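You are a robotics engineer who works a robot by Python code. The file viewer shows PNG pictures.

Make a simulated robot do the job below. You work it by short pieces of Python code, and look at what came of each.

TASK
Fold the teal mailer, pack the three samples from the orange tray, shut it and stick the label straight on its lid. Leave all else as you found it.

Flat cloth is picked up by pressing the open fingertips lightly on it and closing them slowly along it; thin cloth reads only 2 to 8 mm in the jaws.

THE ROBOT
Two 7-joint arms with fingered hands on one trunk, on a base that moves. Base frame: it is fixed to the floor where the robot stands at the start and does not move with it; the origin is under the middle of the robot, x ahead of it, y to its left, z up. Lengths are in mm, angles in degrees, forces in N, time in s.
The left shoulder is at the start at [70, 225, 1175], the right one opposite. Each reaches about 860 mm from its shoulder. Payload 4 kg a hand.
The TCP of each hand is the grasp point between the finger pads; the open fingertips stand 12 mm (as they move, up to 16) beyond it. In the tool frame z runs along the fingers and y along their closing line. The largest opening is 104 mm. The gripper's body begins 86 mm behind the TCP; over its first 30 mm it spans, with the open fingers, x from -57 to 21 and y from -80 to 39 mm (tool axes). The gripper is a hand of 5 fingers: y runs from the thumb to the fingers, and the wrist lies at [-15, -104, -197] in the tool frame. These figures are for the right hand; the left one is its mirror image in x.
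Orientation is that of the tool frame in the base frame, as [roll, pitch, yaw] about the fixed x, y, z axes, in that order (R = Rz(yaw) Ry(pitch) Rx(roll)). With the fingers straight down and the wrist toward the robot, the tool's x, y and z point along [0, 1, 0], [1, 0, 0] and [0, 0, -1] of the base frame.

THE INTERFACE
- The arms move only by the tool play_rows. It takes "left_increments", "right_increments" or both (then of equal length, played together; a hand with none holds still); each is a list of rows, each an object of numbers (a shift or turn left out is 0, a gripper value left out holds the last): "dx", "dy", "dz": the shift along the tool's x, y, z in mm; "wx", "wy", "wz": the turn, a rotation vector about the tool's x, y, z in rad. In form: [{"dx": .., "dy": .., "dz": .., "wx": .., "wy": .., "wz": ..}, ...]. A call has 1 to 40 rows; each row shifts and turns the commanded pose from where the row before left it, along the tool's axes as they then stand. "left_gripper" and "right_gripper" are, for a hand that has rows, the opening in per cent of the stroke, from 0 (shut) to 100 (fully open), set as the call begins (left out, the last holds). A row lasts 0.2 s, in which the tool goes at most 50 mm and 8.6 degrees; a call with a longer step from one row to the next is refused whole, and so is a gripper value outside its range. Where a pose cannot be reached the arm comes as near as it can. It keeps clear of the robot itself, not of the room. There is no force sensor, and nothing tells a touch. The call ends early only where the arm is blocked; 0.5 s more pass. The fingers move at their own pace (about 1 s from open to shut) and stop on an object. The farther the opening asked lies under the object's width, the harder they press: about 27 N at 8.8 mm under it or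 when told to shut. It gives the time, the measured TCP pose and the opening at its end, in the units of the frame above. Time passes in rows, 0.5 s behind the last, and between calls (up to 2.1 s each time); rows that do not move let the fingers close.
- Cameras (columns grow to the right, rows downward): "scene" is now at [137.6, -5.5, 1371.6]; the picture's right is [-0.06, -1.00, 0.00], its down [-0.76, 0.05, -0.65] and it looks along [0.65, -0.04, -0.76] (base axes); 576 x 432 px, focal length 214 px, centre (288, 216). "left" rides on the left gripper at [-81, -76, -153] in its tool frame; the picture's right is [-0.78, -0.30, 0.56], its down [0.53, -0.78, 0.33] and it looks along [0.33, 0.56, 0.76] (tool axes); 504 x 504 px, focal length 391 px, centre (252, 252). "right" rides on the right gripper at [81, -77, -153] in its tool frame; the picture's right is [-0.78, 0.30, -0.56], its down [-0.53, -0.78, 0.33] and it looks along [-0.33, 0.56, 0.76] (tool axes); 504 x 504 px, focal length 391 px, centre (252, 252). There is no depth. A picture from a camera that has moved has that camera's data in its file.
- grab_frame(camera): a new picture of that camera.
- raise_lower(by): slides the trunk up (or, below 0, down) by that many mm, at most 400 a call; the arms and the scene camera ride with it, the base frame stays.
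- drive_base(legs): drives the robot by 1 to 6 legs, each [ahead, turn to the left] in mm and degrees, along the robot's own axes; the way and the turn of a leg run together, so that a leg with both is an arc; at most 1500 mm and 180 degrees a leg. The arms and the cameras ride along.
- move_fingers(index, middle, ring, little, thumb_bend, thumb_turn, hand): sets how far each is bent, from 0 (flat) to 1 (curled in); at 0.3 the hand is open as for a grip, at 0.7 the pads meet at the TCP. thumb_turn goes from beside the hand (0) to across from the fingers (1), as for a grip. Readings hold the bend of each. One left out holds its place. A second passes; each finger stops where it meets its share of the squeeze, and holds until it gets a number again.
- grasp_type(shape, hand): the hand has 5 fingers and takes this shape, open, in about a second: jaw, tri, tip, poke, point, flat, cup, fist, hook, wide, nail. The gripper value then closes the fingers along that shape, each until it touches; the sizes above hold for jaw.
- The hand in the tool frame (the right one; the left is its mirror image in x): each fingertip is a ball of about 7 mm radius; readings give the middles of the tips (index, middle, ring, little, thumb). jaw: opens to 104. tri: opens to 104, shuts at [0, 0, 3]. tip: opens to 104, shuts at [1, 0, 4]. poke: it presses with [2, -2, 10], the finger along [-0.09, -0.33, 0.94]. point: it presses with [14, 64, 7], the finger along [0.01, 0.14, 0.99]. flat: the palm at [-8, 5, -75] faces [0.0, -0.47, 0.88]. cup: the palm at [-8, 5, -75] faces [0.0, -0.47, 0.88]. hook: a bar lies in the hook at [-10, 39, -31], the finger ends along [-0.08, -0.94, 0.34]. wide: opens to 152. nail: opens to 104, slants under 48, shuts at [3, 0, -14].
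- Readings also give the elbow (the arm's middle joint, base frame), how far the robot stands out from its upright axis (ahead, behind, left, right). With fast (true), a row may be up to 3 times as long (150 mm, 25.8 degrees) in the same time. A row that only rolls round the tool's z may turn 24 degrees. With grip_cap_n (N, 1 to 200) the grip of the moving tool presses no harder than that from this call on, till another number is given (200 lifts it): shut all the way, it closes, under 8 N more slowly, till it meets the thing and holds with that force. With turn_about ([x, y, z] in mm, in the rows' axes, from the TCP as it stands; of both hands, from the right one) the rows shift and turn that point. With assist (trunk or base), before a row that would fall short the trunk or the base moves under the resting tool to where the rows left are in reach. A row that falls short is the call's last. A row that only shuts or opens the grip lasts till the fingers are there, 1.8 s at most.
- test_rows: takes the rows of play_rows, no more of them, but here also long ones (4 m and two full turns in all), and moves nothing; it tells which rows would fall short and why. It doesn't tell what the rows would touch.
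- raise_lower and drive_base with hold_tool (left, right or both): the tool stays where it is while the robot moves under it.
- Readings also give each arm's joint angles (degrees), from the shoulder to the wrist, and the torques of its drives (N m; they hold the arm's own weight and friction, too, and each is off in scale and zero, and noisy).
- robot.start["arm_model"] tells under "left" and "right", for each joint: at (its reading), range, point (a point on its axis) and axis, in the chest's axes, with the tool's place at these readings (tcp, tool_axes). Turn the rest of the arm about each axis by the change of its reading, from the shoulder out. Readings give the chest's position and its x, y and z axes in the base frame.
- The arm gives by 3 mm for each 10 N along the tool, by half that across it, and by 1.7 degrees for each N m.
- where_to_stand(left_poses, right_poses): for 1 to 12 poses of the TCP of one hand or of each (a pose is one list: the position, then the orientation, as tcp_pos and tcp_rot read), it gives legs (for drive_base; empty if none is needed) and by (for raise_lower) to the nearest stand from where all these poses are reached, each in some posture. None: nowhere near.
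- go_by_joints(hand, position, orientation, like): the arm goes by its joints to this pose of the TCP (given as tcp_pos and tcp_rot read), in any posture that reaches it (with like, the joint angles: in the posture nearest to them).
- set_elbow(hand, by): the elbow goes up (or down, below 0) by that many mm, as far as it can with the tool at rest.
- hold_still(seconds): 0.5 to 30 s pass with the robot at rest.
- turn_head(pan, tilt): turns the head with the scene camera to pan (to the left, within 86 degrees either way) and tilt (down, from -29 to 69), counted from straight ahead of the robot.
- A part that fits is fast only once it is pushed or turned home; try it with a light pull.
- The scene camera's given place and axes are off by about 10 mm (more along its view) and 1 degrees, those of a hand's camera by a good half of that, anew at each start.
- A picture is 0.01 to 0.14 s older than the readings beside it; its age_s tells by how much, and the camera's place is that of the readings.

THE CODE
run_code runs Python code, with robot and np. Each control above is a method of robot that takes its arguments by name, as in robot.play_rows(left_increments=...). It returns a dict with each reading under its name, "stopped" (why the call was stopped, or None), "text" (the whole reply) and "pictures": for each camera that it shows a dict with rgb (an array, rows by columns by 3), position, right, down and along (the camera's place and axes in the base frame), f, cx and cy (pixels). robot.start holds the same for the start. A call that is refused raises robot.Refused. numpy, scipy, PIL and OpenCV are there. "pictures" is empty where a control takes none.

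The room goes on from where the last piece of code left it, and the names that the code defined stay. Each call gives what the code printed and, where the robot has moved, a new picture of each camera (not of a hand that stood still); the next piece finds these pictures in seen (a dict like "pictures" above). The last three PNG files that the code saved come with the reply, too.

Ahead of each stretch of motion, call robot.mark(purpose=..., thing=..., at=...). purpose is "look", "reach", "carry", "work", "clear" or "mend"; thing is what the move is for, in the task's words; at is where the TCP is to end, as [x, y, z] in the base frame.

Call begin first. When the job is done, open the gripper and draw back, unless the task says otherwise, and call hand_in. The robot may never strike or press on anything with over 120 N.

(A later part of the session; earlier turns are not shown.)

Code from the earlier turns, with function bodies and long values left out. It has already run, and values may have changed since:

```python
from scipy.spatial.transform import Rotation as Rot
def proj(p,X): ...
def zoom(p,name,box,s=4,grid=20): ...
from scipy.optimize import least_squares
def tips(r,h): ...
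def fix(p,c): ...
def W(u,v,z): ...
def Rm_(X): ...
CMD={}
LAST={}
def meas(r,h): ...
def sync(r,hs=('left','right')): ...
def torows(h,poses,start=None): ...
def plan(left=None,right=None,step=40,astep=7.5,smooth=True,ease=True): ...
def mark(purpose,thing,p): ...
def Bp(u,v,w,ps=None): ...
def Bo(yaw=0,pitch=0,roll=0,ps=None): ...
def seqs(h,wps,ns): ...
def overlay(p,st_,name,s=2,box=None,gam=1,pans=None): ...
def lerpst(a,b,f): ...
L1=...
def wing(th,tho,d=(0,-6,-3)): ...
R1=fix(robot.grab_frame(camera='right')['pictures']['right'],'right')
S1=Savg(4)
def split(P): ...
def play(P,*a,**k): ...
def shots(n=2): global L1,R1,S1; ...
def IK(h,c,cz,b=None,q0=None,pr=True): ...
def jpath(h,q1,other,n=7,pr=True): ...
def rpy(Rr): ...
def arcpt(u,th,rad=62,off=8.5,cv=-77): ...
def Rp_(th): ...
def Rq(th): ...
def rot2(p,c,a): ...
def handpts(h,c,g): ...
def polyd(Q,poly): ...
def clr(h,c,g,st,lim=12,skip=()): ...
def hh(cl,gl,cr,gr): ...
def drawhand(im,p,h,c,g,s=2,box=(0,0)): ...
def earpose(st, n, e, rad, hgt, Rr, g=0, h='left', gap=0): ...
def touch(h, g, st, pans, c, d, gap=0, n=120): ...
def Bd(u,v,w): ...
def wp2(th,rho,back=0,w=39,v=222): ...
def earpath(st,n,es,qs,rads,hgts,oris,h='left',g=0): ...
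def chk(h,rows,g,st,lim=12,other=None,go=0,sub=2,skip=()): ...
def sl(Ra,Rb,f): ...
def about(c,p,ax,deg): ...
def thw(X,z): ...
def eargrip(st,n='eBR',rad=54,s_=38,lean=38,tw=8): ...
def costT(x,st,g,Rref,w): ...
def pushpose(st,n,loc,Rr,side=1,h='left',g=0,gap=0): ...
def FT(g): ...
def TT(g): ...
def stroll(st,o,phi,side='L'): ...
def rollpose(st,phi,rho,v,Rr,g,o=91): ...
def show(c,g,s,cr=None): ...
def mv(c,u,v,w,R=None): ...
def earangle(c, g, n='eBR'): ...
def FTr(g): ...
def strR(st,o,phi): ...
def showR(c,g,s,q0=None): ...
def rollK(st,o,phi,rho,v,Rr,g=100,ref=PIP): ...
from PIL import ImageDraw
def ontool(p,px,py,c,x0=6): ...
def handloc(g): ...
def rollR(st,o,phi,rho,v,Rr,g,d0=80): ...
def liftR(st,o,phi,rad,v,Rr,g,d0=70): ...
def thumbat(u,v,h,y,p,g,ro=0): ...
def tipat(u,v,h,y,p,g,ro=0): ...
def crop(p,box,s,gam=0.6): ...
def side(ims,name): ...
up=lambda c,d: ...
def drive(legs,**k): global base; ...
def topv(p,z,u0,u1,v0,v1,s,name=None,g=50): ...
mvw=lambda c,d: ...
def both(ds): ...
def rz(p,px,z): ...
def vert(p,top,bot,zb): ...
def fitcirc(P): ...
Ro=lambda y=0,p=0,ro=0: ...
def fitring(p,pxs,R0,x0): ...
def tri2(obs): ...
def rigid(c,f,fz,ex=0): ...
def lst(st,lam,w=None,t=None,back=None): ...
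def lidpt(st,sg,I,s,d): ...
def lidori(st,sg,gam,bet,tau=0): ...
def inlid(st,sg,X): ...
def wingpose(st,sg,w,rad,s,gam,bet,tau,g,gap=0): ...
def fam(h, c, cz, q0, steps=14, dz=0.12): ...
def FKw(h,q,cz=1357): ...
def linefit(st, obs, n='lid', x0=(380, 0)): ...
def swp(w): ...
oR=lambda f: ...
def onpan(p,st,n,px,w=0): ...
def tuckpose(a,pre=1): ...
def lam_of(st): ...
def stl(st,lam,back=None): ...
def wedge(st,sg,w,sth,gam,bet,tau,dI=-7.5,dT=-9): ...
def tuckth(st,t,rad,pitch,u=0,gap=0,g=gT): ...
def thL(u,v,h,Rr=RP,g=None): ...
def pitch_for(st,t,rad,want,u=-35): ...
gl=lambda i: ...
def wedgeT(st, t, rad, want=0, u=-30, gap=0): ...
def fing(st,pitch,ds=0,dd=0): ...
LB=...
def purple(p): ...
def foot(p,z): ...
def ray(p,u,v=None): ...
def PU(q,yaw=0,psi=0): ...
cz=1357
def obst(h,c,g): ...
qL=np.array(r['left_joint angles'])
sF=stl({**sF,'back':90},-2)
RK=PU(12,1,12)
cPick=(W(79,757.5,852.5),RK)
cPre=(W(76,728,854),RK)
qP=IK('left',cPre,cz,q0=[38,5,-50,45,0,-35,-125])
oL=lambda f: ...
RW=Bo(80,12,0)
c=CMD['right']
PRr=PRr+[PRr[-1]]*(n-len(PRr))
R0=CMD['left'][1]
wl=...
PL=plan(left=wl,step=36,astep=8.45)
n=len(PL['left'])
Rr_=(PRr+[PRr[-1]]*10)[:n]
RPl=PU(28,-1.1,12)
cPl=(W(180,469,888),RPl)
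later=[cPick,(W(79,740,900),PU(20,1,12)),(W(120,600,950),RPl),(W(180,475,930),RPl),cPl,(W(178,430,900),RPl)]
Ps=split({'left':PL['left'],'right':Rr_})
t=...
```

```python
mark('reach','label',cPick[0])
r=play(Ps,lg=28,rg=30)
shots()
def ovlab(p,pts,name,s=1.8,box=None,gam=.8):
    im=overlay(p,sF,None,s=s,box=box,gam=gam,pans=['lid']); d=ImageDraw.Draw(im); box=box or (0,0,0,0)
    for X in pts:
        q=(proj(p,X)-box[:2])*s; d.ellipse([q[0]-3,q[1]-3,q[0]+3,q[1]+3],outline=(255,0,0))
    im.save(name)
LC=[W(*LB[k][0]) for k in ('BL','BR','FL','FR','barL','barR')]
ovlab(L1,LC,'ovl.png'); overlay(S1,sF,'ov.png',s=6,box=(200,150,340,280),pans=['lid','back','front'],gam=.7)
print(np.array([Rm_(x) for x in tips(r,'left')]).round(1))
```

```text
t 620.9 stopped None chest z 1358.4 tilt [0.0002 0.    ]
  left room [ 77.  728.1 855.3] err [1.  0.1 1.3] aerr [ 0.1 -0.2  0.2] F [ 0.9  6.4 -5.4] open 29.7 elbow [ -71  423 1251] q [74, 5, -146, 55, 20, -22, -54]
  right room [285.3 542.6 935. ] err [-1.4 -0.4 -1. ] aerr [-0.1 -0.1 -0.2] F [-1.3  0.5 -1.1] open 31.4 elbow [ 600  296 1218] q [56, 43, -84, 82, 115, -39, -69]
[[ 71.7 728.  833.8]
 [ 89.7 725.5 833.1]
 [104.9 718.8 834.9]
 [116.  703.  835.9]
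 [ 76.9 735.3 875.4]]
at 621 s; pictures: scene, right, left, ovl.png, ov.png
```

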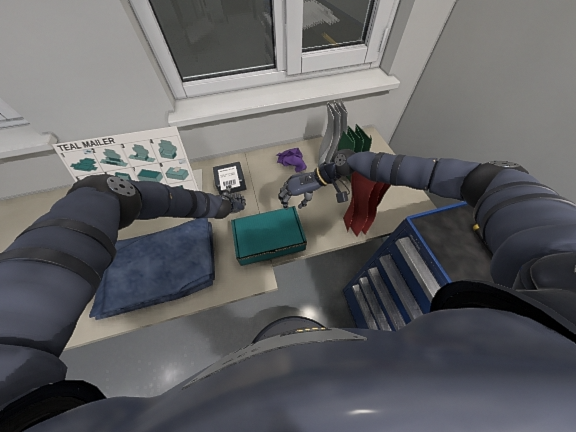

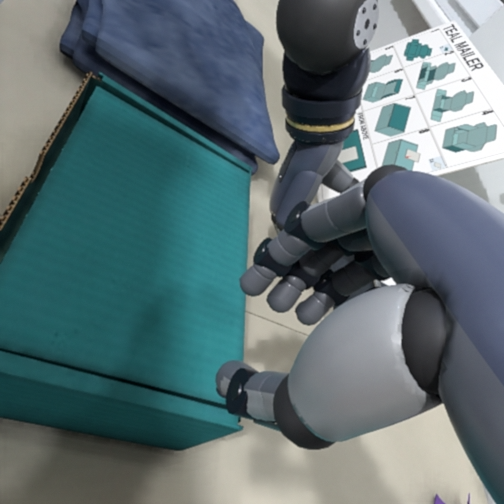

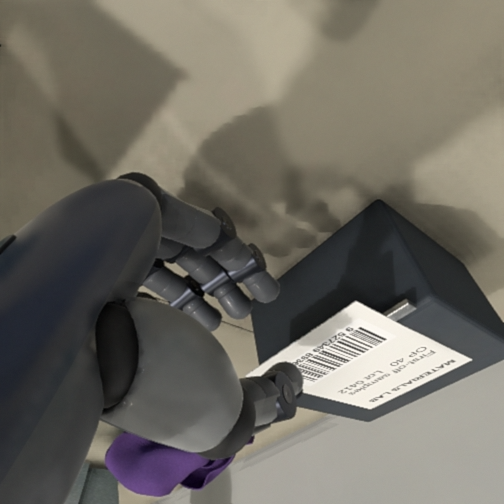

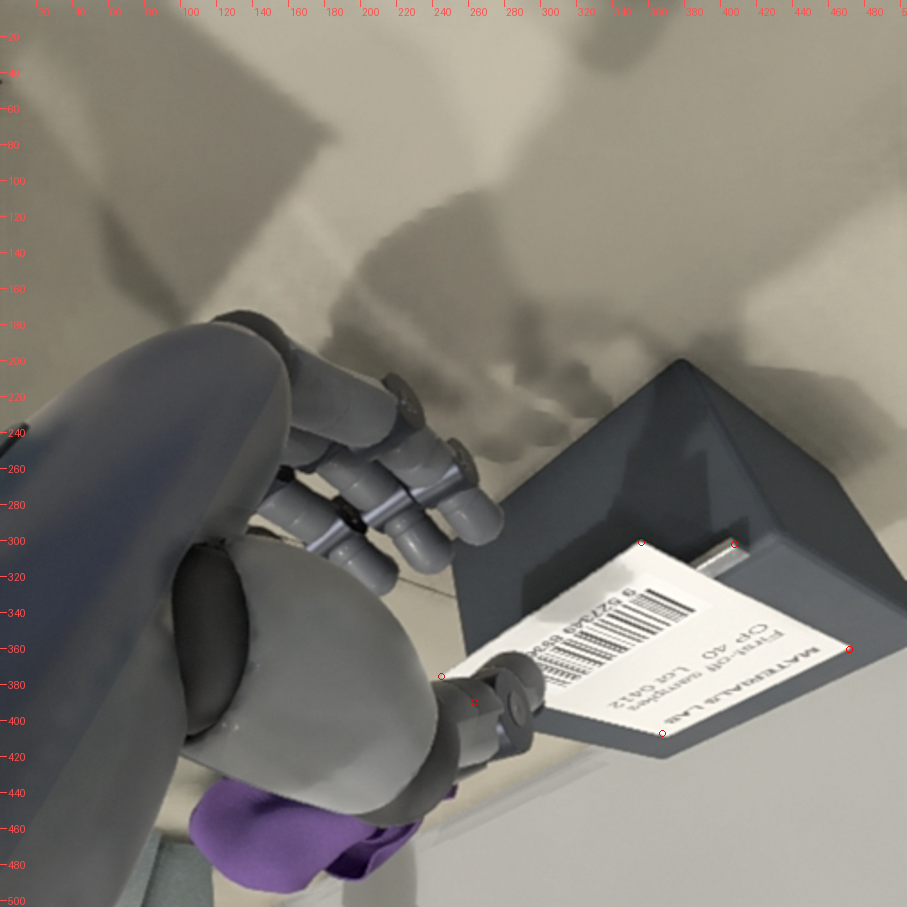

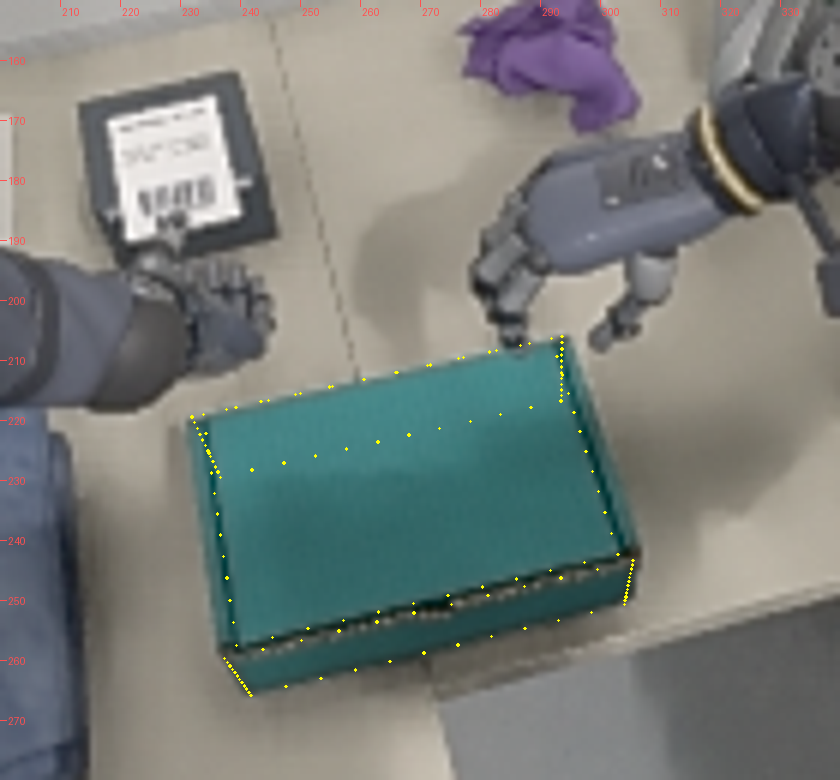

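```python
sync(LAST['r'],['right']); CMD['left']=(CMD['left'][0]+W(1,0,1.3),CMD['left'][1])
cPick=(W(78,758.5,853),RK)
t=robot.test_rows(left_increments=torows('left',[cPick]+later[1:])); print(t['text'][:150]); assert 'short' not in t['text']
r=play({'left':seqs('left',[cPick],[3])},quiet=True)
r=play({'left':[cPick]},lg=0)
shots(); ovlab(L1,LC,'ovl.png')
print(np.array([Rm_(x) for x in tips(r,'left')]).round(1))
```

```text
every row is in reach
left fingertips at the last pose, as now bent (base frame): [[452.0, 81.0, 879.0], [457.0, 65.0, 879.0], [460.0, 48.0, 883.0], [
t 623.7 stopped None chest z 1358.4 tilt [ 0.     -0.0001]
  left room [ 78.8 760.1 854.3] err [0.8 1.6 1.3] aerr [ 0.2 -0.3  0.2] F [ 2.2 10.6 -6.7] open 0.0 elbow [ -51  415 1233] q [71, 1, -148, 42, 32, -15, -64]
[[ 72.9 765.2 852.5]
 [ 90.8 760.  851.5]
 [106.2 755.  854.9]
 [118.  740.8 855.2]
 [ 79.  764.8 861.5]]
at 624 s; pictures: scene, left, ovl.png
```

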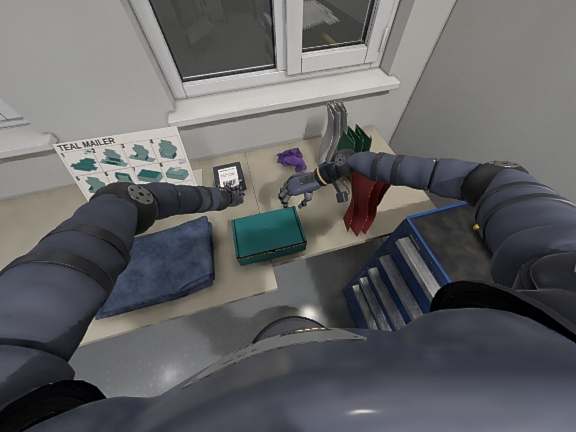

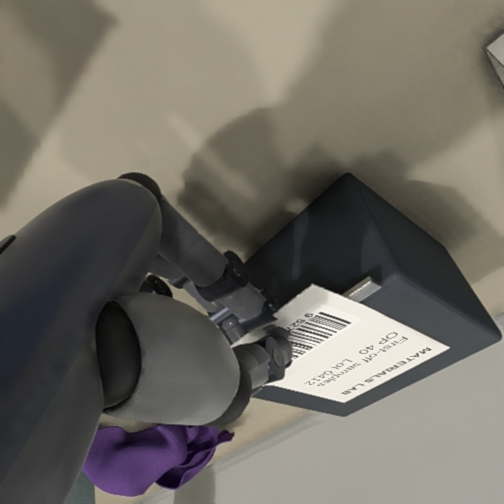

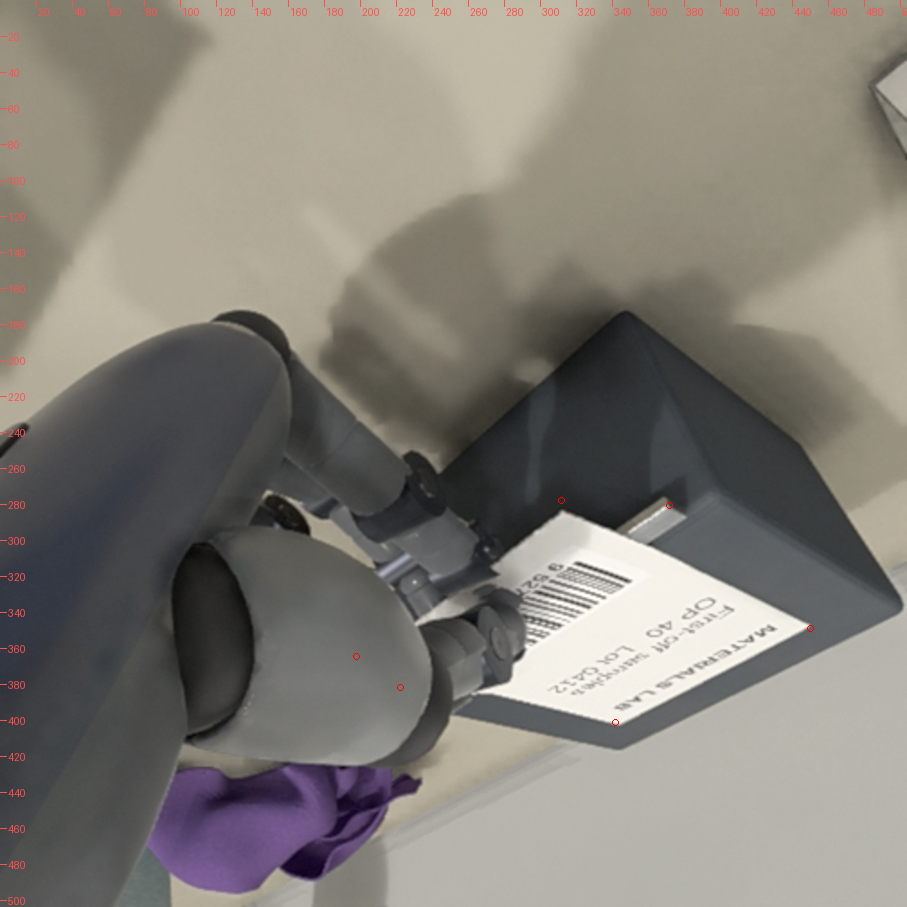

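```python
def lp(dv,dz,q): return (cPick[0]+W(0,dv,dz),PU(q,1,12))
rowsPe=[lp(1,6,14),lp(5,19,19),lp(11,35,24),lp(17,51,28),lp(21,66,30),lp(20,80,30)]
t=robot.test_rows(left_increments=torows('left',rowsPe)); print(t['text'][:150]); assert 'short' not in t['text']
print([obst('left',c_,0) for c_ in rowsPe])
mark('carry','label',W(180,469,888))
r=play({'left':rowsPe})
shots(); ovlab(L1,LC,'ovl.png'); zoom(S1,'z1.png',(200,150,280,220),10,10)
```

```text
every row is in reach
left fingertips at the last pose, as now bent (base frame): [[700.0, 358.0, 930.0], [705.0, 341.0, 930.0], [710.0, 325.0, 936.0]
[{'disp': (13, 'idxT'), 'label': (-7, 'midT'), 'bar': (3, 'idxT')}, {'disp': (14, 'idxT'), 'label': (-6, 'idx2'), 'bar': (7, 'idxT')}, {'disp': (23, 'idx2'), 'label': (9, 'idx1'), 'bar': (18, 'idx2')}, {'label': (25, 'idx1')}, {}, {}]
t 625.6 stopped None chest z 1357.1 tilt [ 0.0004 -0.0001]
  left room [ 76.4 776.8 930.8] err [-1.6 -1.7 -2.2] aerr [-0.1 -0.  -0.1] F [-0.2 -0.4  0.2] open 0.0 elbow [ -91  430 1272] q [77, 10, -118, 43, 95, -36, -146]
at 626 s; pictures: scene, left, ovl.png, z1.png
```

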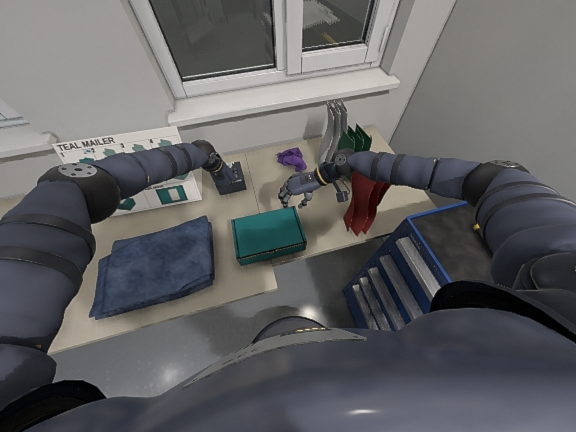

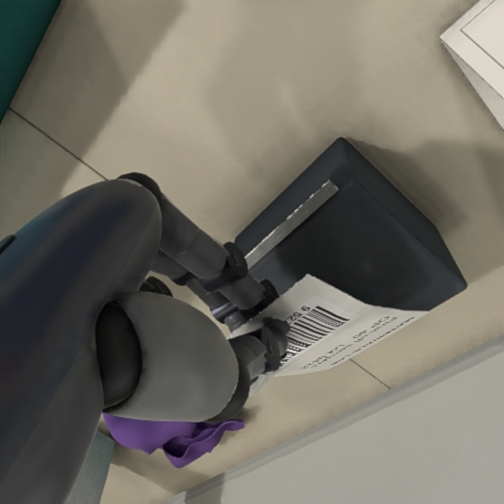

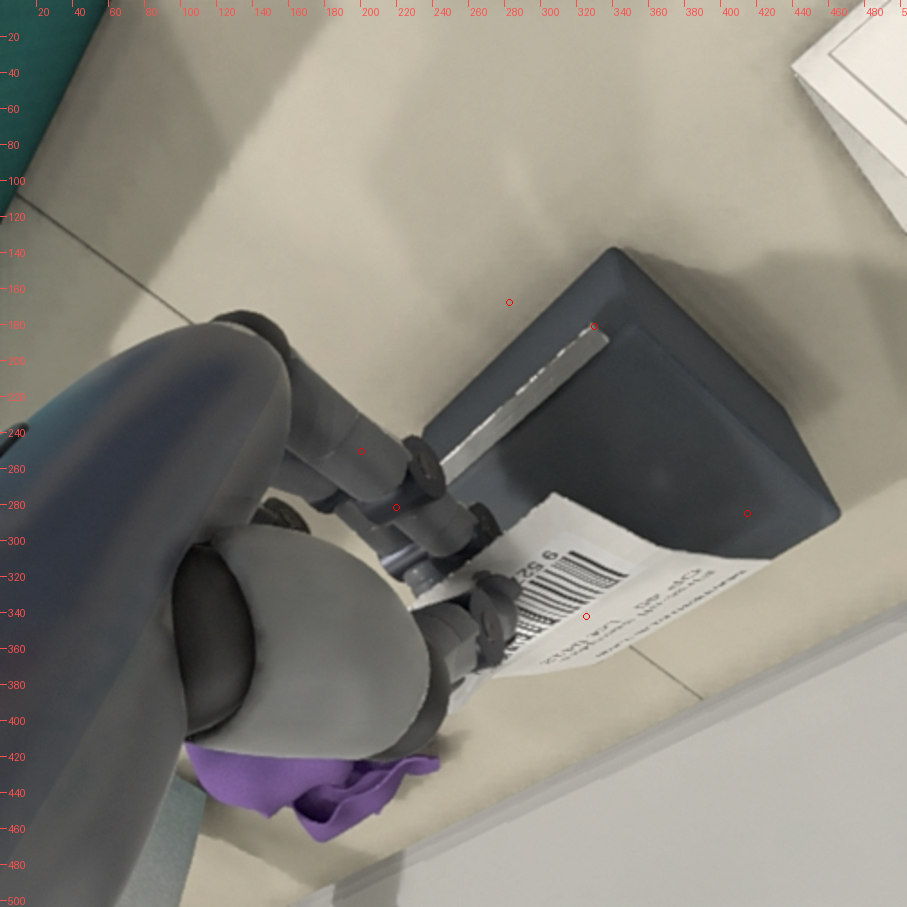

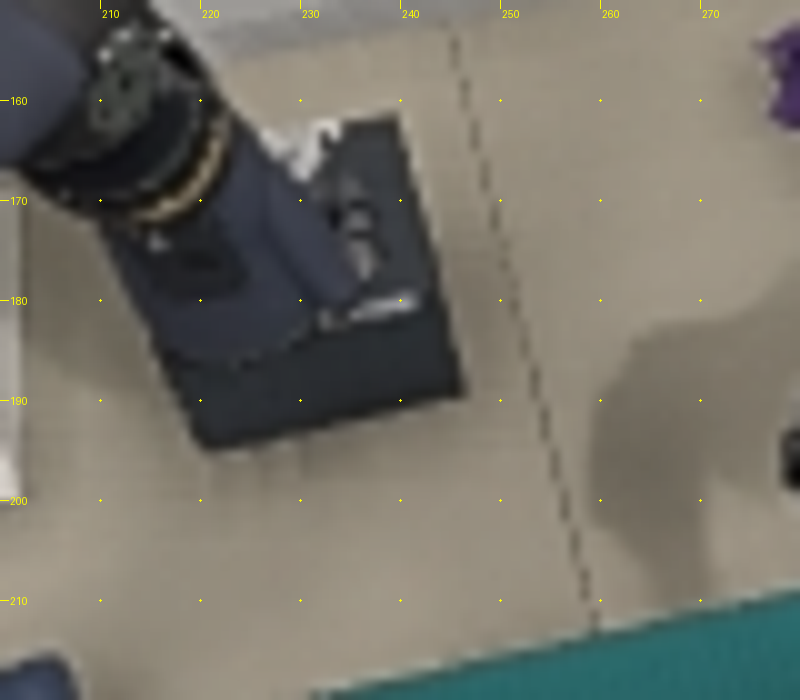

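```python
zoom(L1,'z1.png',(220,250,450,410),4.2,20)
def edge2(p,pa,pb,L=76.5):
    a,da=ray(p,pa); _,db=ray(p,pb)
    so=least_squares(lambda x:[np.linalg.norm(da*x[0]-db*x[1])-L,(da*x[0]-db*x[1])[2]],[280,300]); A,B=a+da*so.x[0],a+db*so.x[1]
    return A,B
A,B=edge2(L1,(429.5,311),(328,368)); cM=meas(LAST['r'],'left')
print(Rm_(A).round(1),Rm_(B).round(1),Rm_((A+B)/2-cM[0]).round(1),np.linalg.norm((A+B)/2-cM[0]))
```

```text
[ 36.5 863.  879.2] [113.  862.2 879.2] [ -1.6  85.8 -51.6] 100.15941580834439
at 626 s; pictures: z1.png
```

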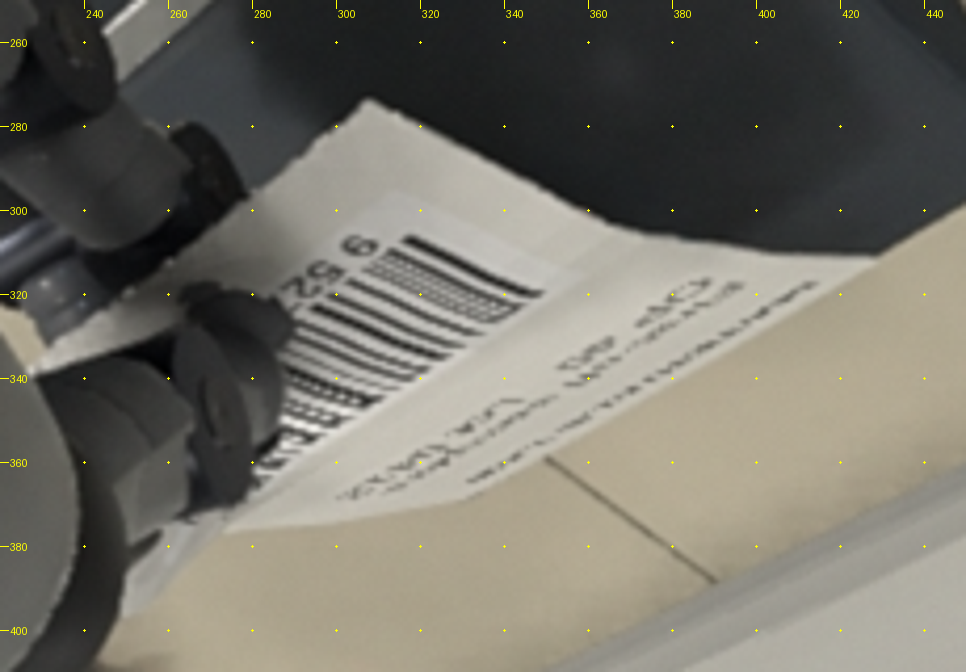

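```python
def onu(p,px,u):
    a,d=ray(p,px); a=Rm_(a); d=Rm_(d); return a+d*(u-a[0])/d[0]
pr=[onu(L1,px,37.5) for px in [(307.5,273),(337,289),(367,304),(383,307),(400,310),(429.5,311)]]
for a,b in zip(pr[:-1],pr[1:]): print((a-Rm_(cM[0])).round(1),np.linalg.norm(b-a).round(1),np.degrees(np.arctan2(b[2]-a[2],b[1]-a[1])).round())
print((pr[-1]-Rm_(cM[0])).round(1))
# box from the right camera and the scene
zoom(R1,'z1.png',(0,40,280,460),2.3,20)
```

```text
[-38.9 -14.7   4.8] 17.8 -17.0
[-38.9   2.3  -0.5] 21.2 -20.0
[-38.9  22.4  -7.6] 15.7 -33.0
[-38.9  35.5 -16. ] 19.3 -33.0
[-38.9  51.7 -26.5] 46.6 -37.0
[-38.9  88.9 -54.5]
at 626 s; pictures: z1.png
```

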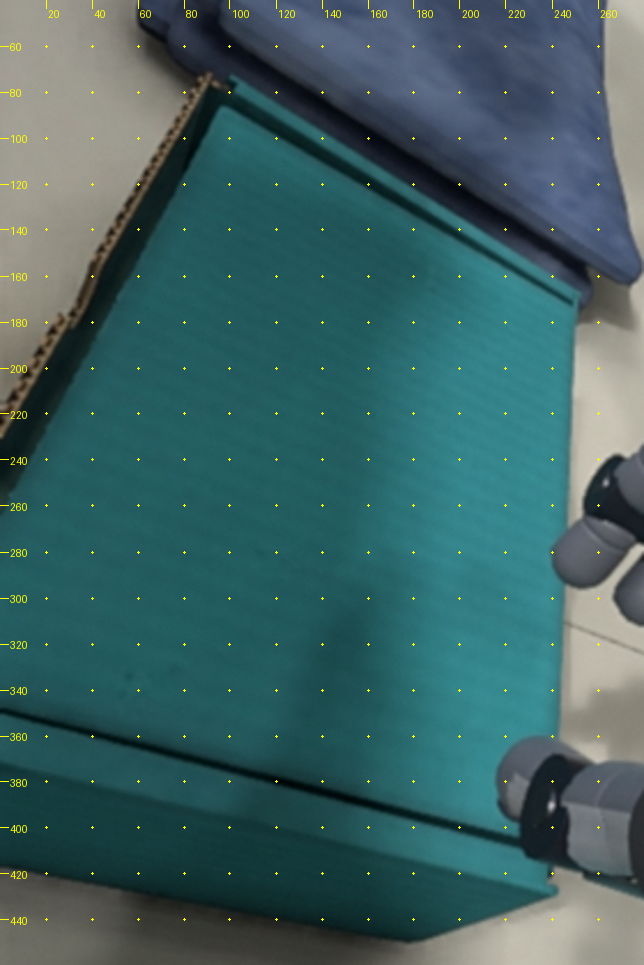

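```python
for z in (859,861):
    E={'back':[(250.5,175),(243,350)],'right':[(0,349),(220,404)],'left':[(101,81),(248,172)],'front':[(95,89),(3,255)],'rout':[(0,371),(241,429)]}
    for k,(a,b) in E.items():
        A,B=rz(R1,a,z),rz(R1,b,z); d=B-A; print(z,k,A[:2].round(1),B[:2].round(1),round((np.degrees(np.arctan2(d[1],d[0]))+45)%90-45,1))
print(rz(R1,(180,449.5),781).round(1),rz(R1,(0,417),781).round(1))
print([rz(S1,px,860)[:2].round() for px in [(231.8,219),(294.7,205.8),(306.3,241.5),(236.5,258.5)]])
zoom(S1,'z1.png',(222,195,316,275),10,10)
```

```text
859 back [ 73.6 593.2] [254.5 589.6] -1.1
859 right [292.4 455.1] [293.  573.9] -0.3
859 left [ 68.6 444.1] [ 71.4 590.1] -1.1
859 front [ 82.2 442.9] [246.4 439.3] -1.3
859 rout [301.7 458.6] [304.4 589.7] -1.2
861 back [ 76.5 591.7] [255.6 588.2] -1.1
861 right [293.1 455. ] [293.8 572.6] -0.3
861 left [ 71.6 444.1] [ 74.4 588.7] -1.1
861 front [ 85.  442.9] [247.6 439.3] -1.3
861 rout [302.3 458.5] [305.  588.2] -1.2
[302.7 592.1 781. ] [301.5 473.2 781. ]
[array([ 65., 596.]), array([304., 589.]), array([301., 435.]), array([ 61., 439.])]
at 626 s; pictures: z1.png
```

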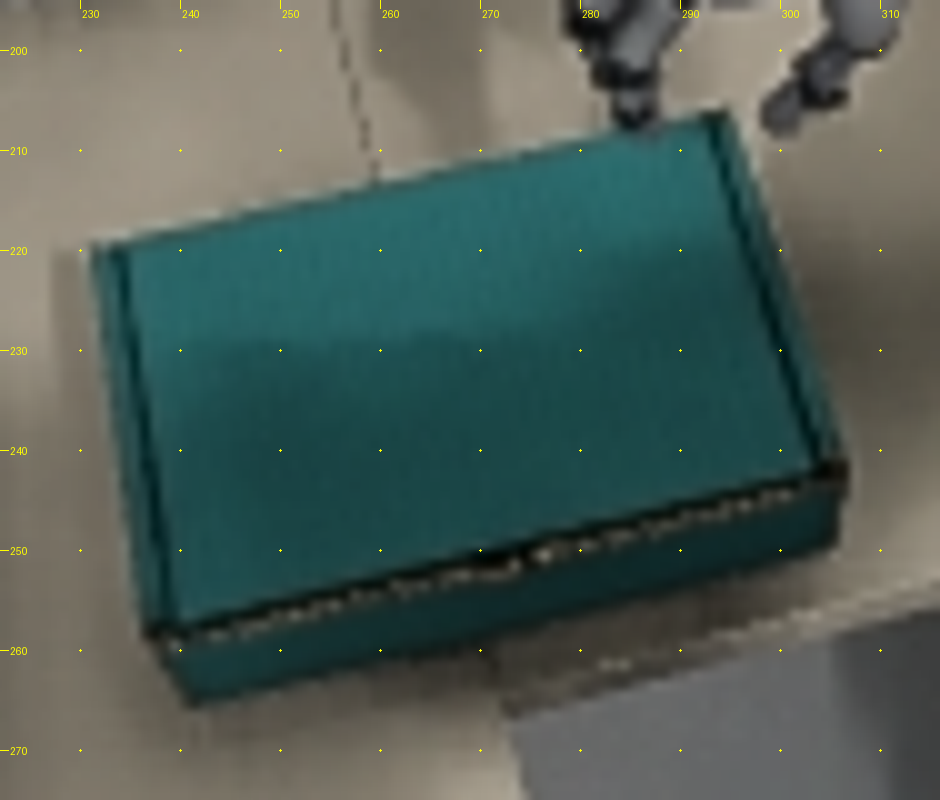

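```python
r=LAST['r']; CMD['left']=(CMD['left'][0]+W(-1.3,-1.3,-1.5),CMD['left'][1])
RPl=PU(30,-0.4,12); cHov=(W(181.5,486,929),RPl)
P=plan(left=[(W(95,700,950),PU(30,.6,12)),(W(150,560,950),RPl),(W(178,495,938),RPl),cHov],step=36)
print([hh(c_,0,CMD['right'],30)[0] for c_ in P['left']])
t=robot.test_rows(left_increments=torows('left',P['left']+[(W(181.5,481,886),PU(33,-.4,12))])); print(t['text'][:150]); assert 'short' not in t['text']
r=play(P)
shots(); zoom(L1,'z1.png',(220,200,504,440),3.4,20); zoom(R1,'z2.png',(0,40,300,420),2.6,20); zoom(S1,'z3.png',(222,185,316,275),10,10)
```

```text
[161, 139, 119, 100, 82, 66, 51, 49, 61, 69]
every row is in reach
left fingertips at the last pose, as now bent (base frame): [[505.0, 110.0, 882.0], [510.0, 94.0, 882.0], [516.0, 78.0, 890.0], 
t 628.0 stopped None chest z 1359.5 tilt [-0.0001  0.0002]
  left room [181.1 489.2 930.7] err [-0.4  3.2  1.7] aerr [ 0.1 -0.1  0.3] F [-0.7 -0.5  2. ] open 0.0 elbow [-110  430 1271] q [76, 12, -122, 106, 37, -62, -70]
at 628 s; pictures: scene, left, z1.png, z2.png, z3.png
```

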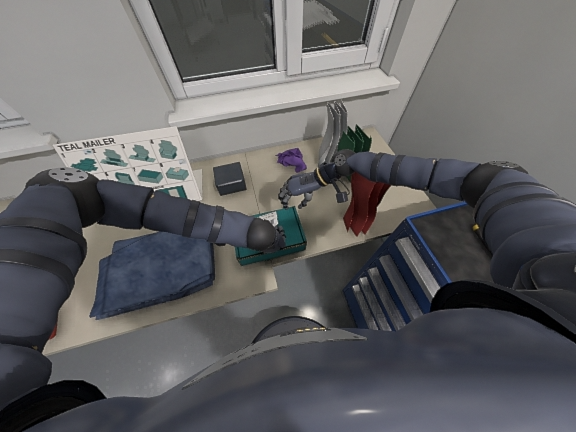

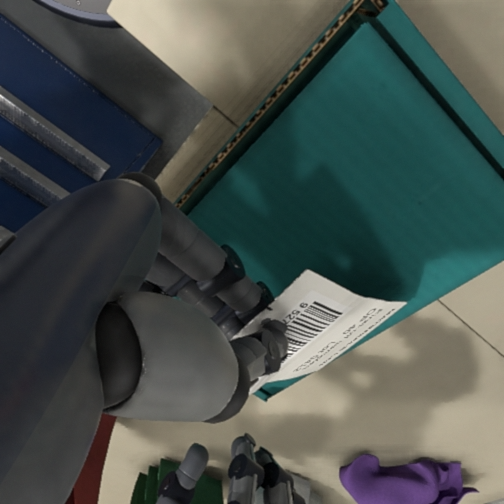

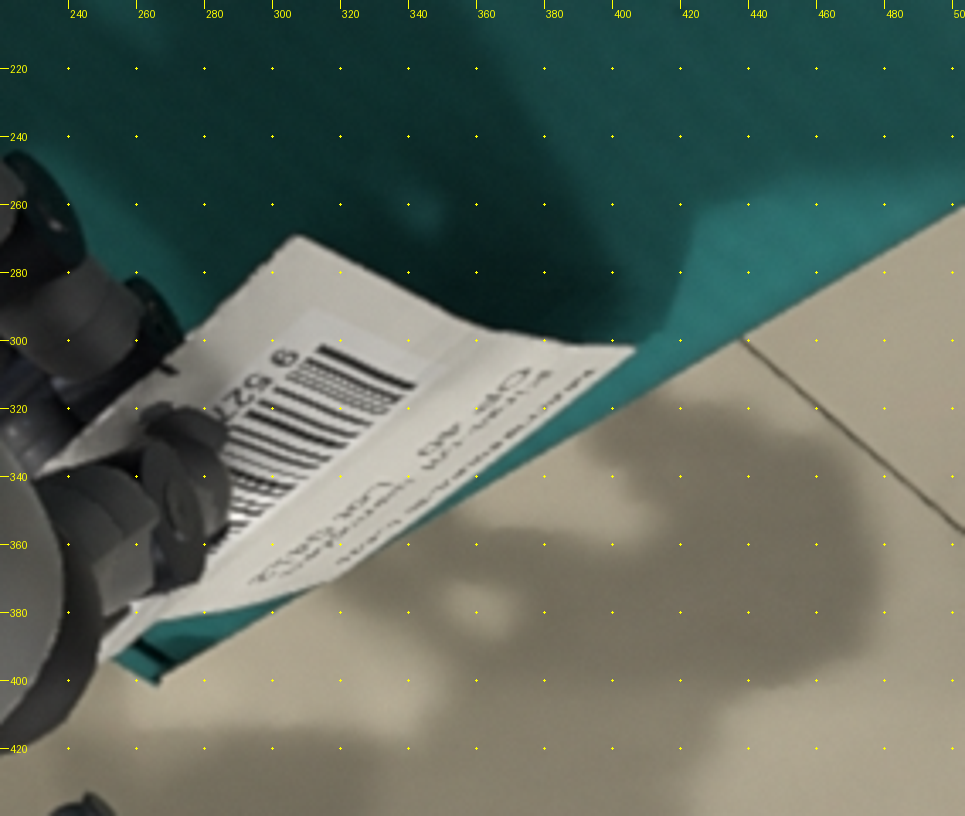

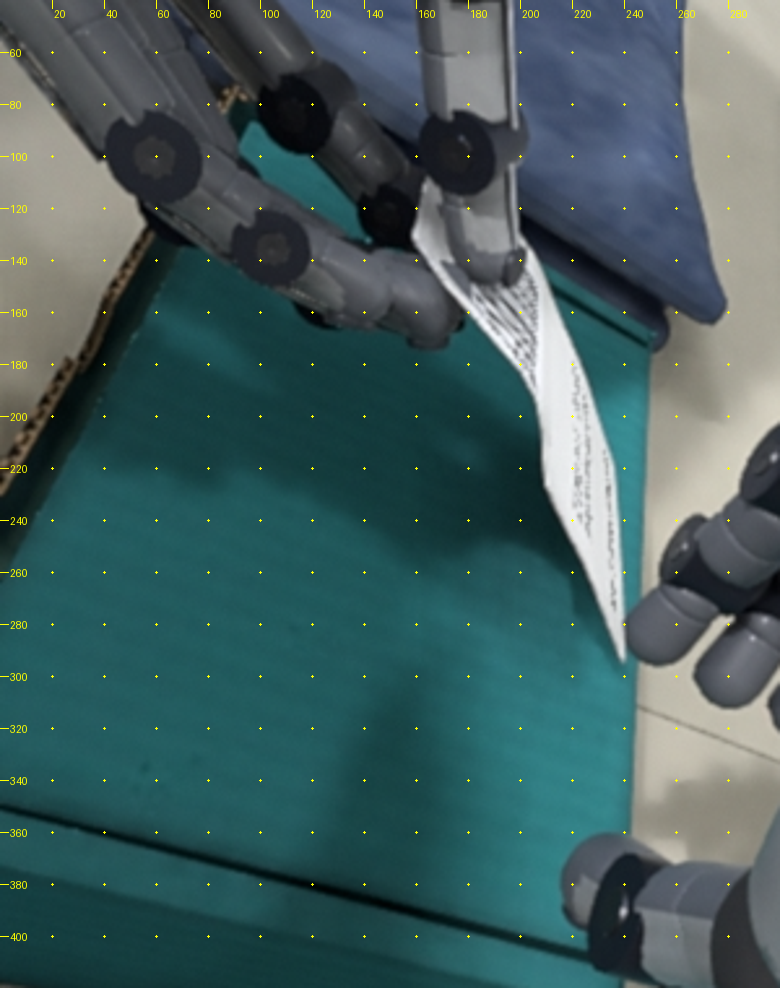

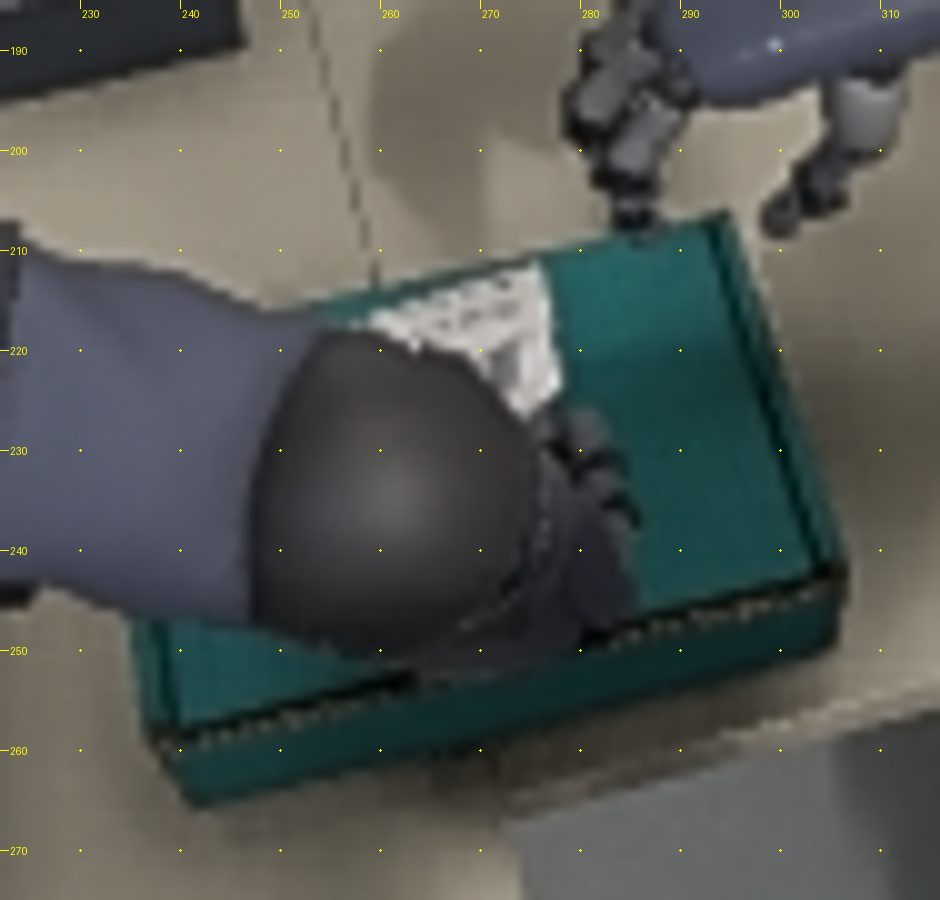

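```python
cM=meas(LAST['r'],'left'); print(Rm_(cM[0]).round(1))
FLc=tri2([(L1,(406.5,302.5)),(R1,(235,217))]); FRc=tri2([(L1,(318,371)),(R1,(240,295)),(S1,(276,211.3))]); print(FLc,FRc)
d=FRc[0]-FLc[0]; print('len',np.linalg.norm(d),'heading',np.degrees(np.arctan2(d[1],d[0])),'roll',np.degrees(np.arcsin(d[2]/np.linalg.norm(d))))
H1L=tri2([(L1,(360,296.5)),(R1,(208,140))]); H1R=tri2([(L1,(249,395)),(R1,(205,190)),(S1,(278,224))]); print(H1L,H1R)
print(tri2([(L1,(307,269)),(R1,(172,88))]))
print(np.array([Rm_(x) for x in tips(LAST['r'],'left')]).round(1))
```

```text
[181.1 489.2 930.7]
(array([151.2, 569.4, 870.7]), [[0.5, 0.6], [-0.6, 0.1]]) (array([227.3, 572.3, 878.9]), [[0.1, 0.9], [0.7, 0.6], [-0.1, 0.3]])
len 76.59543067311523 heading 2.1823574128428858 roll 6.14563417050426
(array([146.3, 514.4, 914.7]), [[2.4, 2.6], [-2.4, 0.1]]) (array([217.1, 502.8, 932.7]), [[-8.8, -9.2], [-11.4, -1.6], [-1.2, -3.4]])
(array([143.6, 477.7, 930.7]), [[4.0, 3.9], [-3.7, -0.5]])
[[177.7 491.  924.9]
 [194.2 487.6 928. ]
 [208.1 484.4 933.7]
 [219.5 470.4 939.7]
 [181.8 493.6 934.8]]
at 628 s; pictures: none, as the robot has not moved
```

```python
def aim(Fl,Fr,target):
    cM=meas(LAST['r'],'left'); A,B=W(*Fl),W(*Fr); e=(B-A)/np.linalg.norm(B-A); e0=Bd(1,0,0)
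    ax=np.cross(e,e0); M=Rot.from_rotvec(ax/np.linalg.norm(ax)*np.arcsin(np.linalg.norm(ax))).as_matrix()
    rel=M@((A+B)/2-cM[0]); print('turn',Rm_(Rot.from_matrix(M).as_rotvec(degrees=True)).round(1),'rel',Rm_(rel).round(1))
    return (W(*target)-rel,M@cM[1])
sync(LAST['r'],['left'])
cN=aim(FLc[0],FRc[0],(182.2,572,866)); print(Rm_(cN[0]).round(1))
r=play({'left':seqs('left',[cN],[3])})
shots(); zoom(L1,'z1.png',(220,200,504,440),3.4,20); zoom(R1,'z2.png',(100,80,300,340),4,20); zoom(S1,'z3.png',(222,185,316,275),10,10)
```

```text
turn [ 0.1  6.1 -3.3] rel [  6.7  81.3 -56.5]
[175.5 490.7 922.5]
t 629.1 stopped None chest z 1357.5 tilt [0.0001 0.    ]
  left room [177.5 487.5 922.1] err [ 2.1 -3.2 -0.4] aerr [-0.3 -0.1 -0.2] F [ 0.2  0.3 -0.3] open 0.0 elbow [-109  423 1256] q [74, 12, -119, 104, 40, -66, -79]
at 629 s; pictures: scene, left, z1.png, z2.png, z3.png
```

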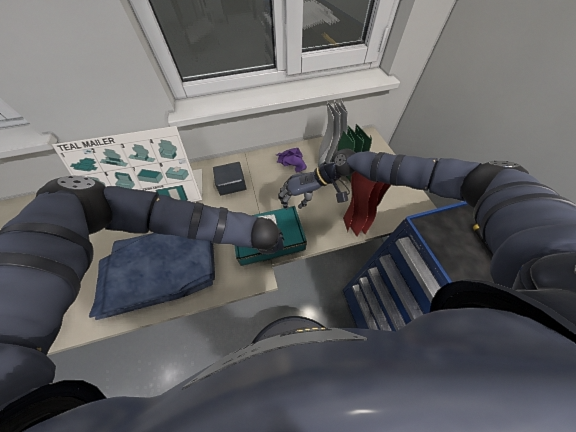

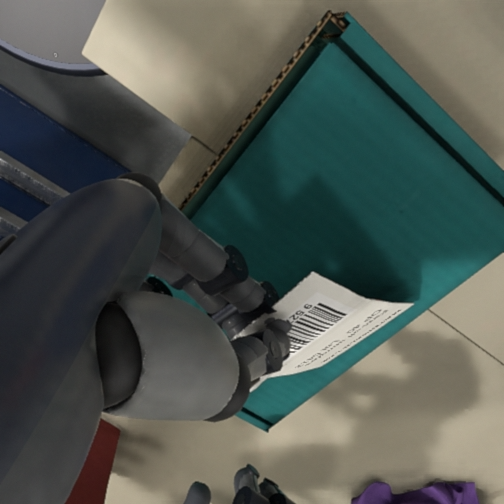

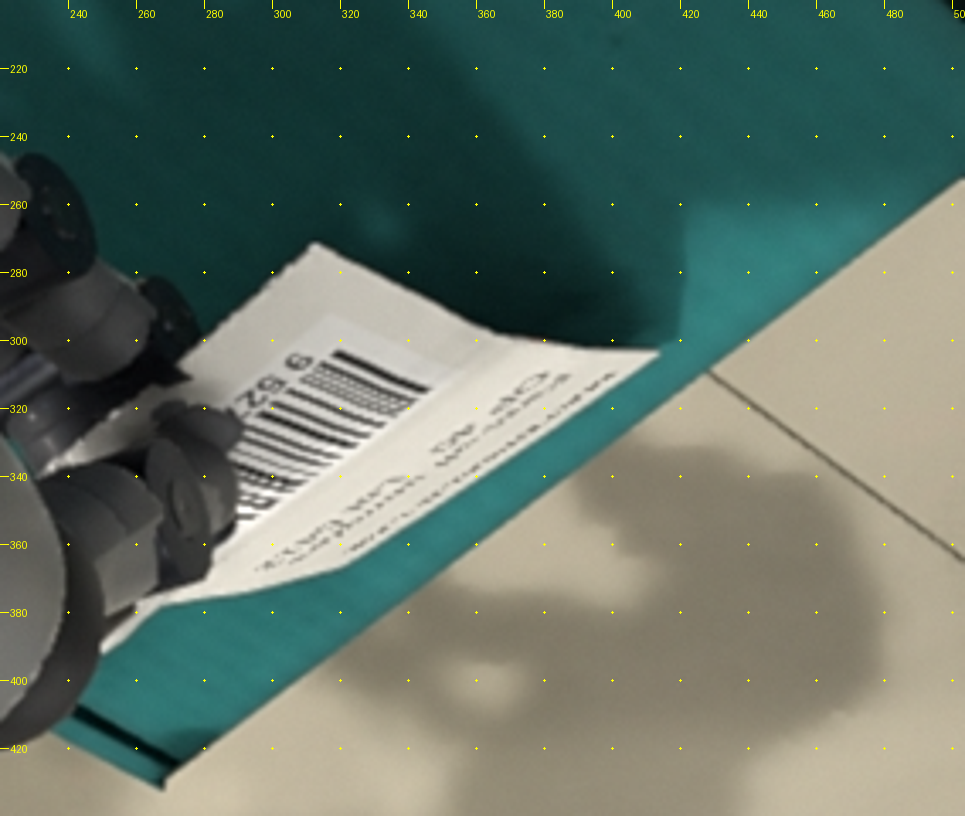

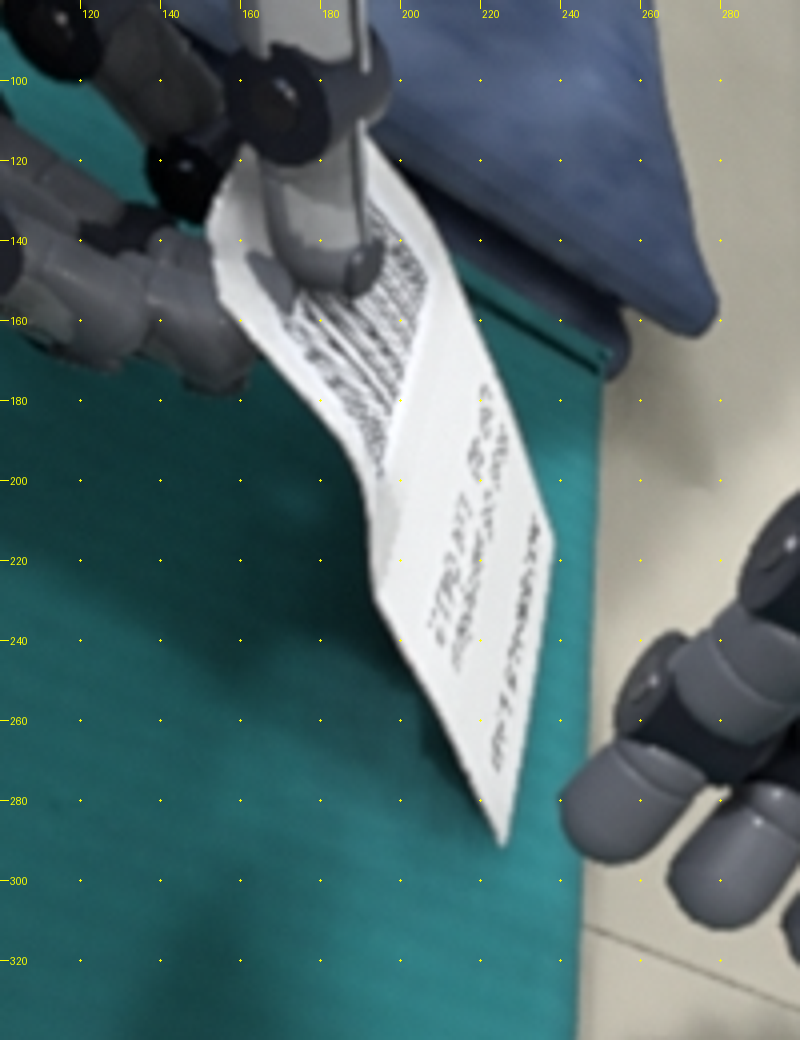

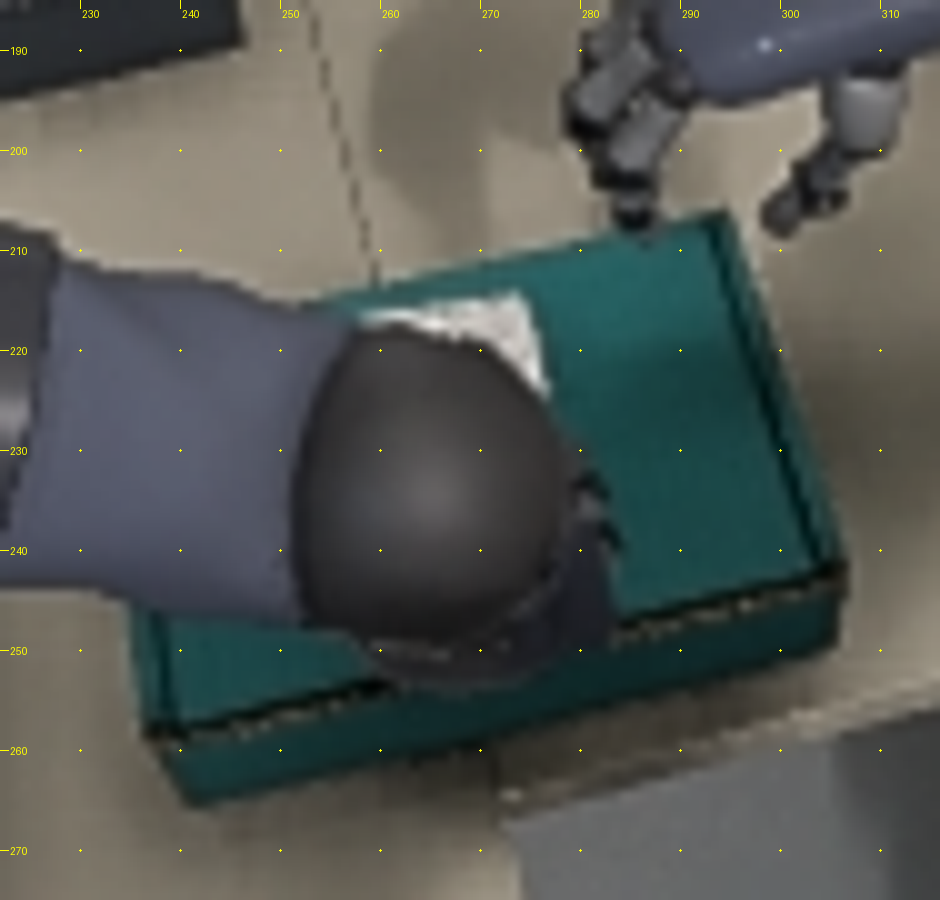

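```python
def rep(a,b):
    d=b[0]-a[0]; print(a,b,'len',np.linalg.norm(d).round(1),'heading',np.degrees(np.arctan2(d[1],d[0])).round(1),'roll',np.degrees(np.arcsin(d[2]/np.linalg.norm(d))).round(1))
cM=meas(LAST['r'],'left'); print(Rm_(cM[0]).round(1))
FLc=tri2([(L1,(414,303.5)),(R1,(238.5,215))]); FRc=tri2([(L1,(322,366.5)),(R1,(225.7,292)),(S1,(274.2,214.3))]); rep(FLc,FRc)
H1R=tri2([(L1,(249,393)),(R1,(189,196))]); print(H1R, tri2([(L1,(267,378)),(R1,(193.5,229))]), tri2([(L1,(364,298)),(R1,(209,136))]))
print(np.array([Rm_(x) for x in tips(LAST['r'],'left')]).round(1), np.array(LAST['r']['left_fingertips']).round(1).tolist(),LAST['r']['left_bend'])
Lb_=fix(robot.grab_frame(camera='left')['pictures']['left'],'left'); print(np.abs(Lb_['rgb'].astype(int)-L1['rgb']).mean())
```

```text
[177.5 487.5 922.1]
(array([143. , 575.1, 866.4]), [[1.0, 0.9], [-0.9, 0.1]]) (array([218.9, 570.1, 863.9]), [[-0.2, 1.0], [0.4, 0.7], [-0.2, 0.2]]) len 76.1 heading -3.8 roll -1.9
(array([213. , 505.6, 922.6]), [[-0.3, -0.3], [0.4, 0.0]]) (array([215.6, 519.6, 903.8]), [[0.1, 0.1], [-0.2, -0.0]]) (array([139.9, 515.7, 913.4]), [[2.1, 1.9], [-1.8, -0.0]])
[[170.3 491.4 917.9]
 [188.1 485.  918.3]
 [204.4 481.  922.3]
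 [215.5 466.3 927.1]
 [177.8 492.1 926. ]] [[-8.0, 2.5, 3.9], [10.8, 3.2, 2.1], [27.6, -0.2, 0.1], [41.9, 1.6, -12.3], [-0.8, -5.7, 1.9]] [0.7, 0.71, 0.72, 0.72, 0.7, 1.0]
7.755983875031494
at 629 s; pictures: none, as the robot has not moved
```

```python
sync(LAST['r'],['left']); c0=CMD['left']
Fm_=W(*((FLc[0]+FRc[0])/2))
c1=about(about(c0,Fm_,[0,0,1],2.2),Fm_,Bd(0,1,0),-1.2)
c1=mvw(c1,W(1.0,0.3,0)); print(Rm_(c1[0]-c0[0]).round(1))
rowsLd=[up(c1,-2),mv(c1,0,-1,-9),mv(c1,0,-4,-18),mv(c1,0,-6,-24)]
for c_ in rowsLd: print(Rm_(c_[0]).round(1),clr('left',c_,0,sF,20))
r=play({'left':rowsLd})
shots(); zoom(L1,'z1.png',(220,200,504,440),3.4,20); zoom(R1,'z2.png',(100,80,300,340),4,20)
```

```text
[3.1 0.3 0. ]
[180.6 487.7 920.1] {}
[180.6 486.7 913.1] {}
[180.5 483.7 904.1] {}
[180.5 481.7 898.1] {'front': (18, 'mid1'), 'lid': (16, 'idx1'), 'tuck': (18, 'idx1')}
t 630.3 stopped None chest z 1357.1 tilt [0.0001 0.    ]
  left room [181.8 483.7 898.3] err [1.3 2.  0.2] aerr [ 0.4  0.1 -0.4] F [-0.3  0.5 -0.2] open 0.0 elbow [-108  412 1223] q [67, 12, -117, 101, 35, -67, -79]
at 630 s; pictures: scene, left, z1.png, z2.png
```

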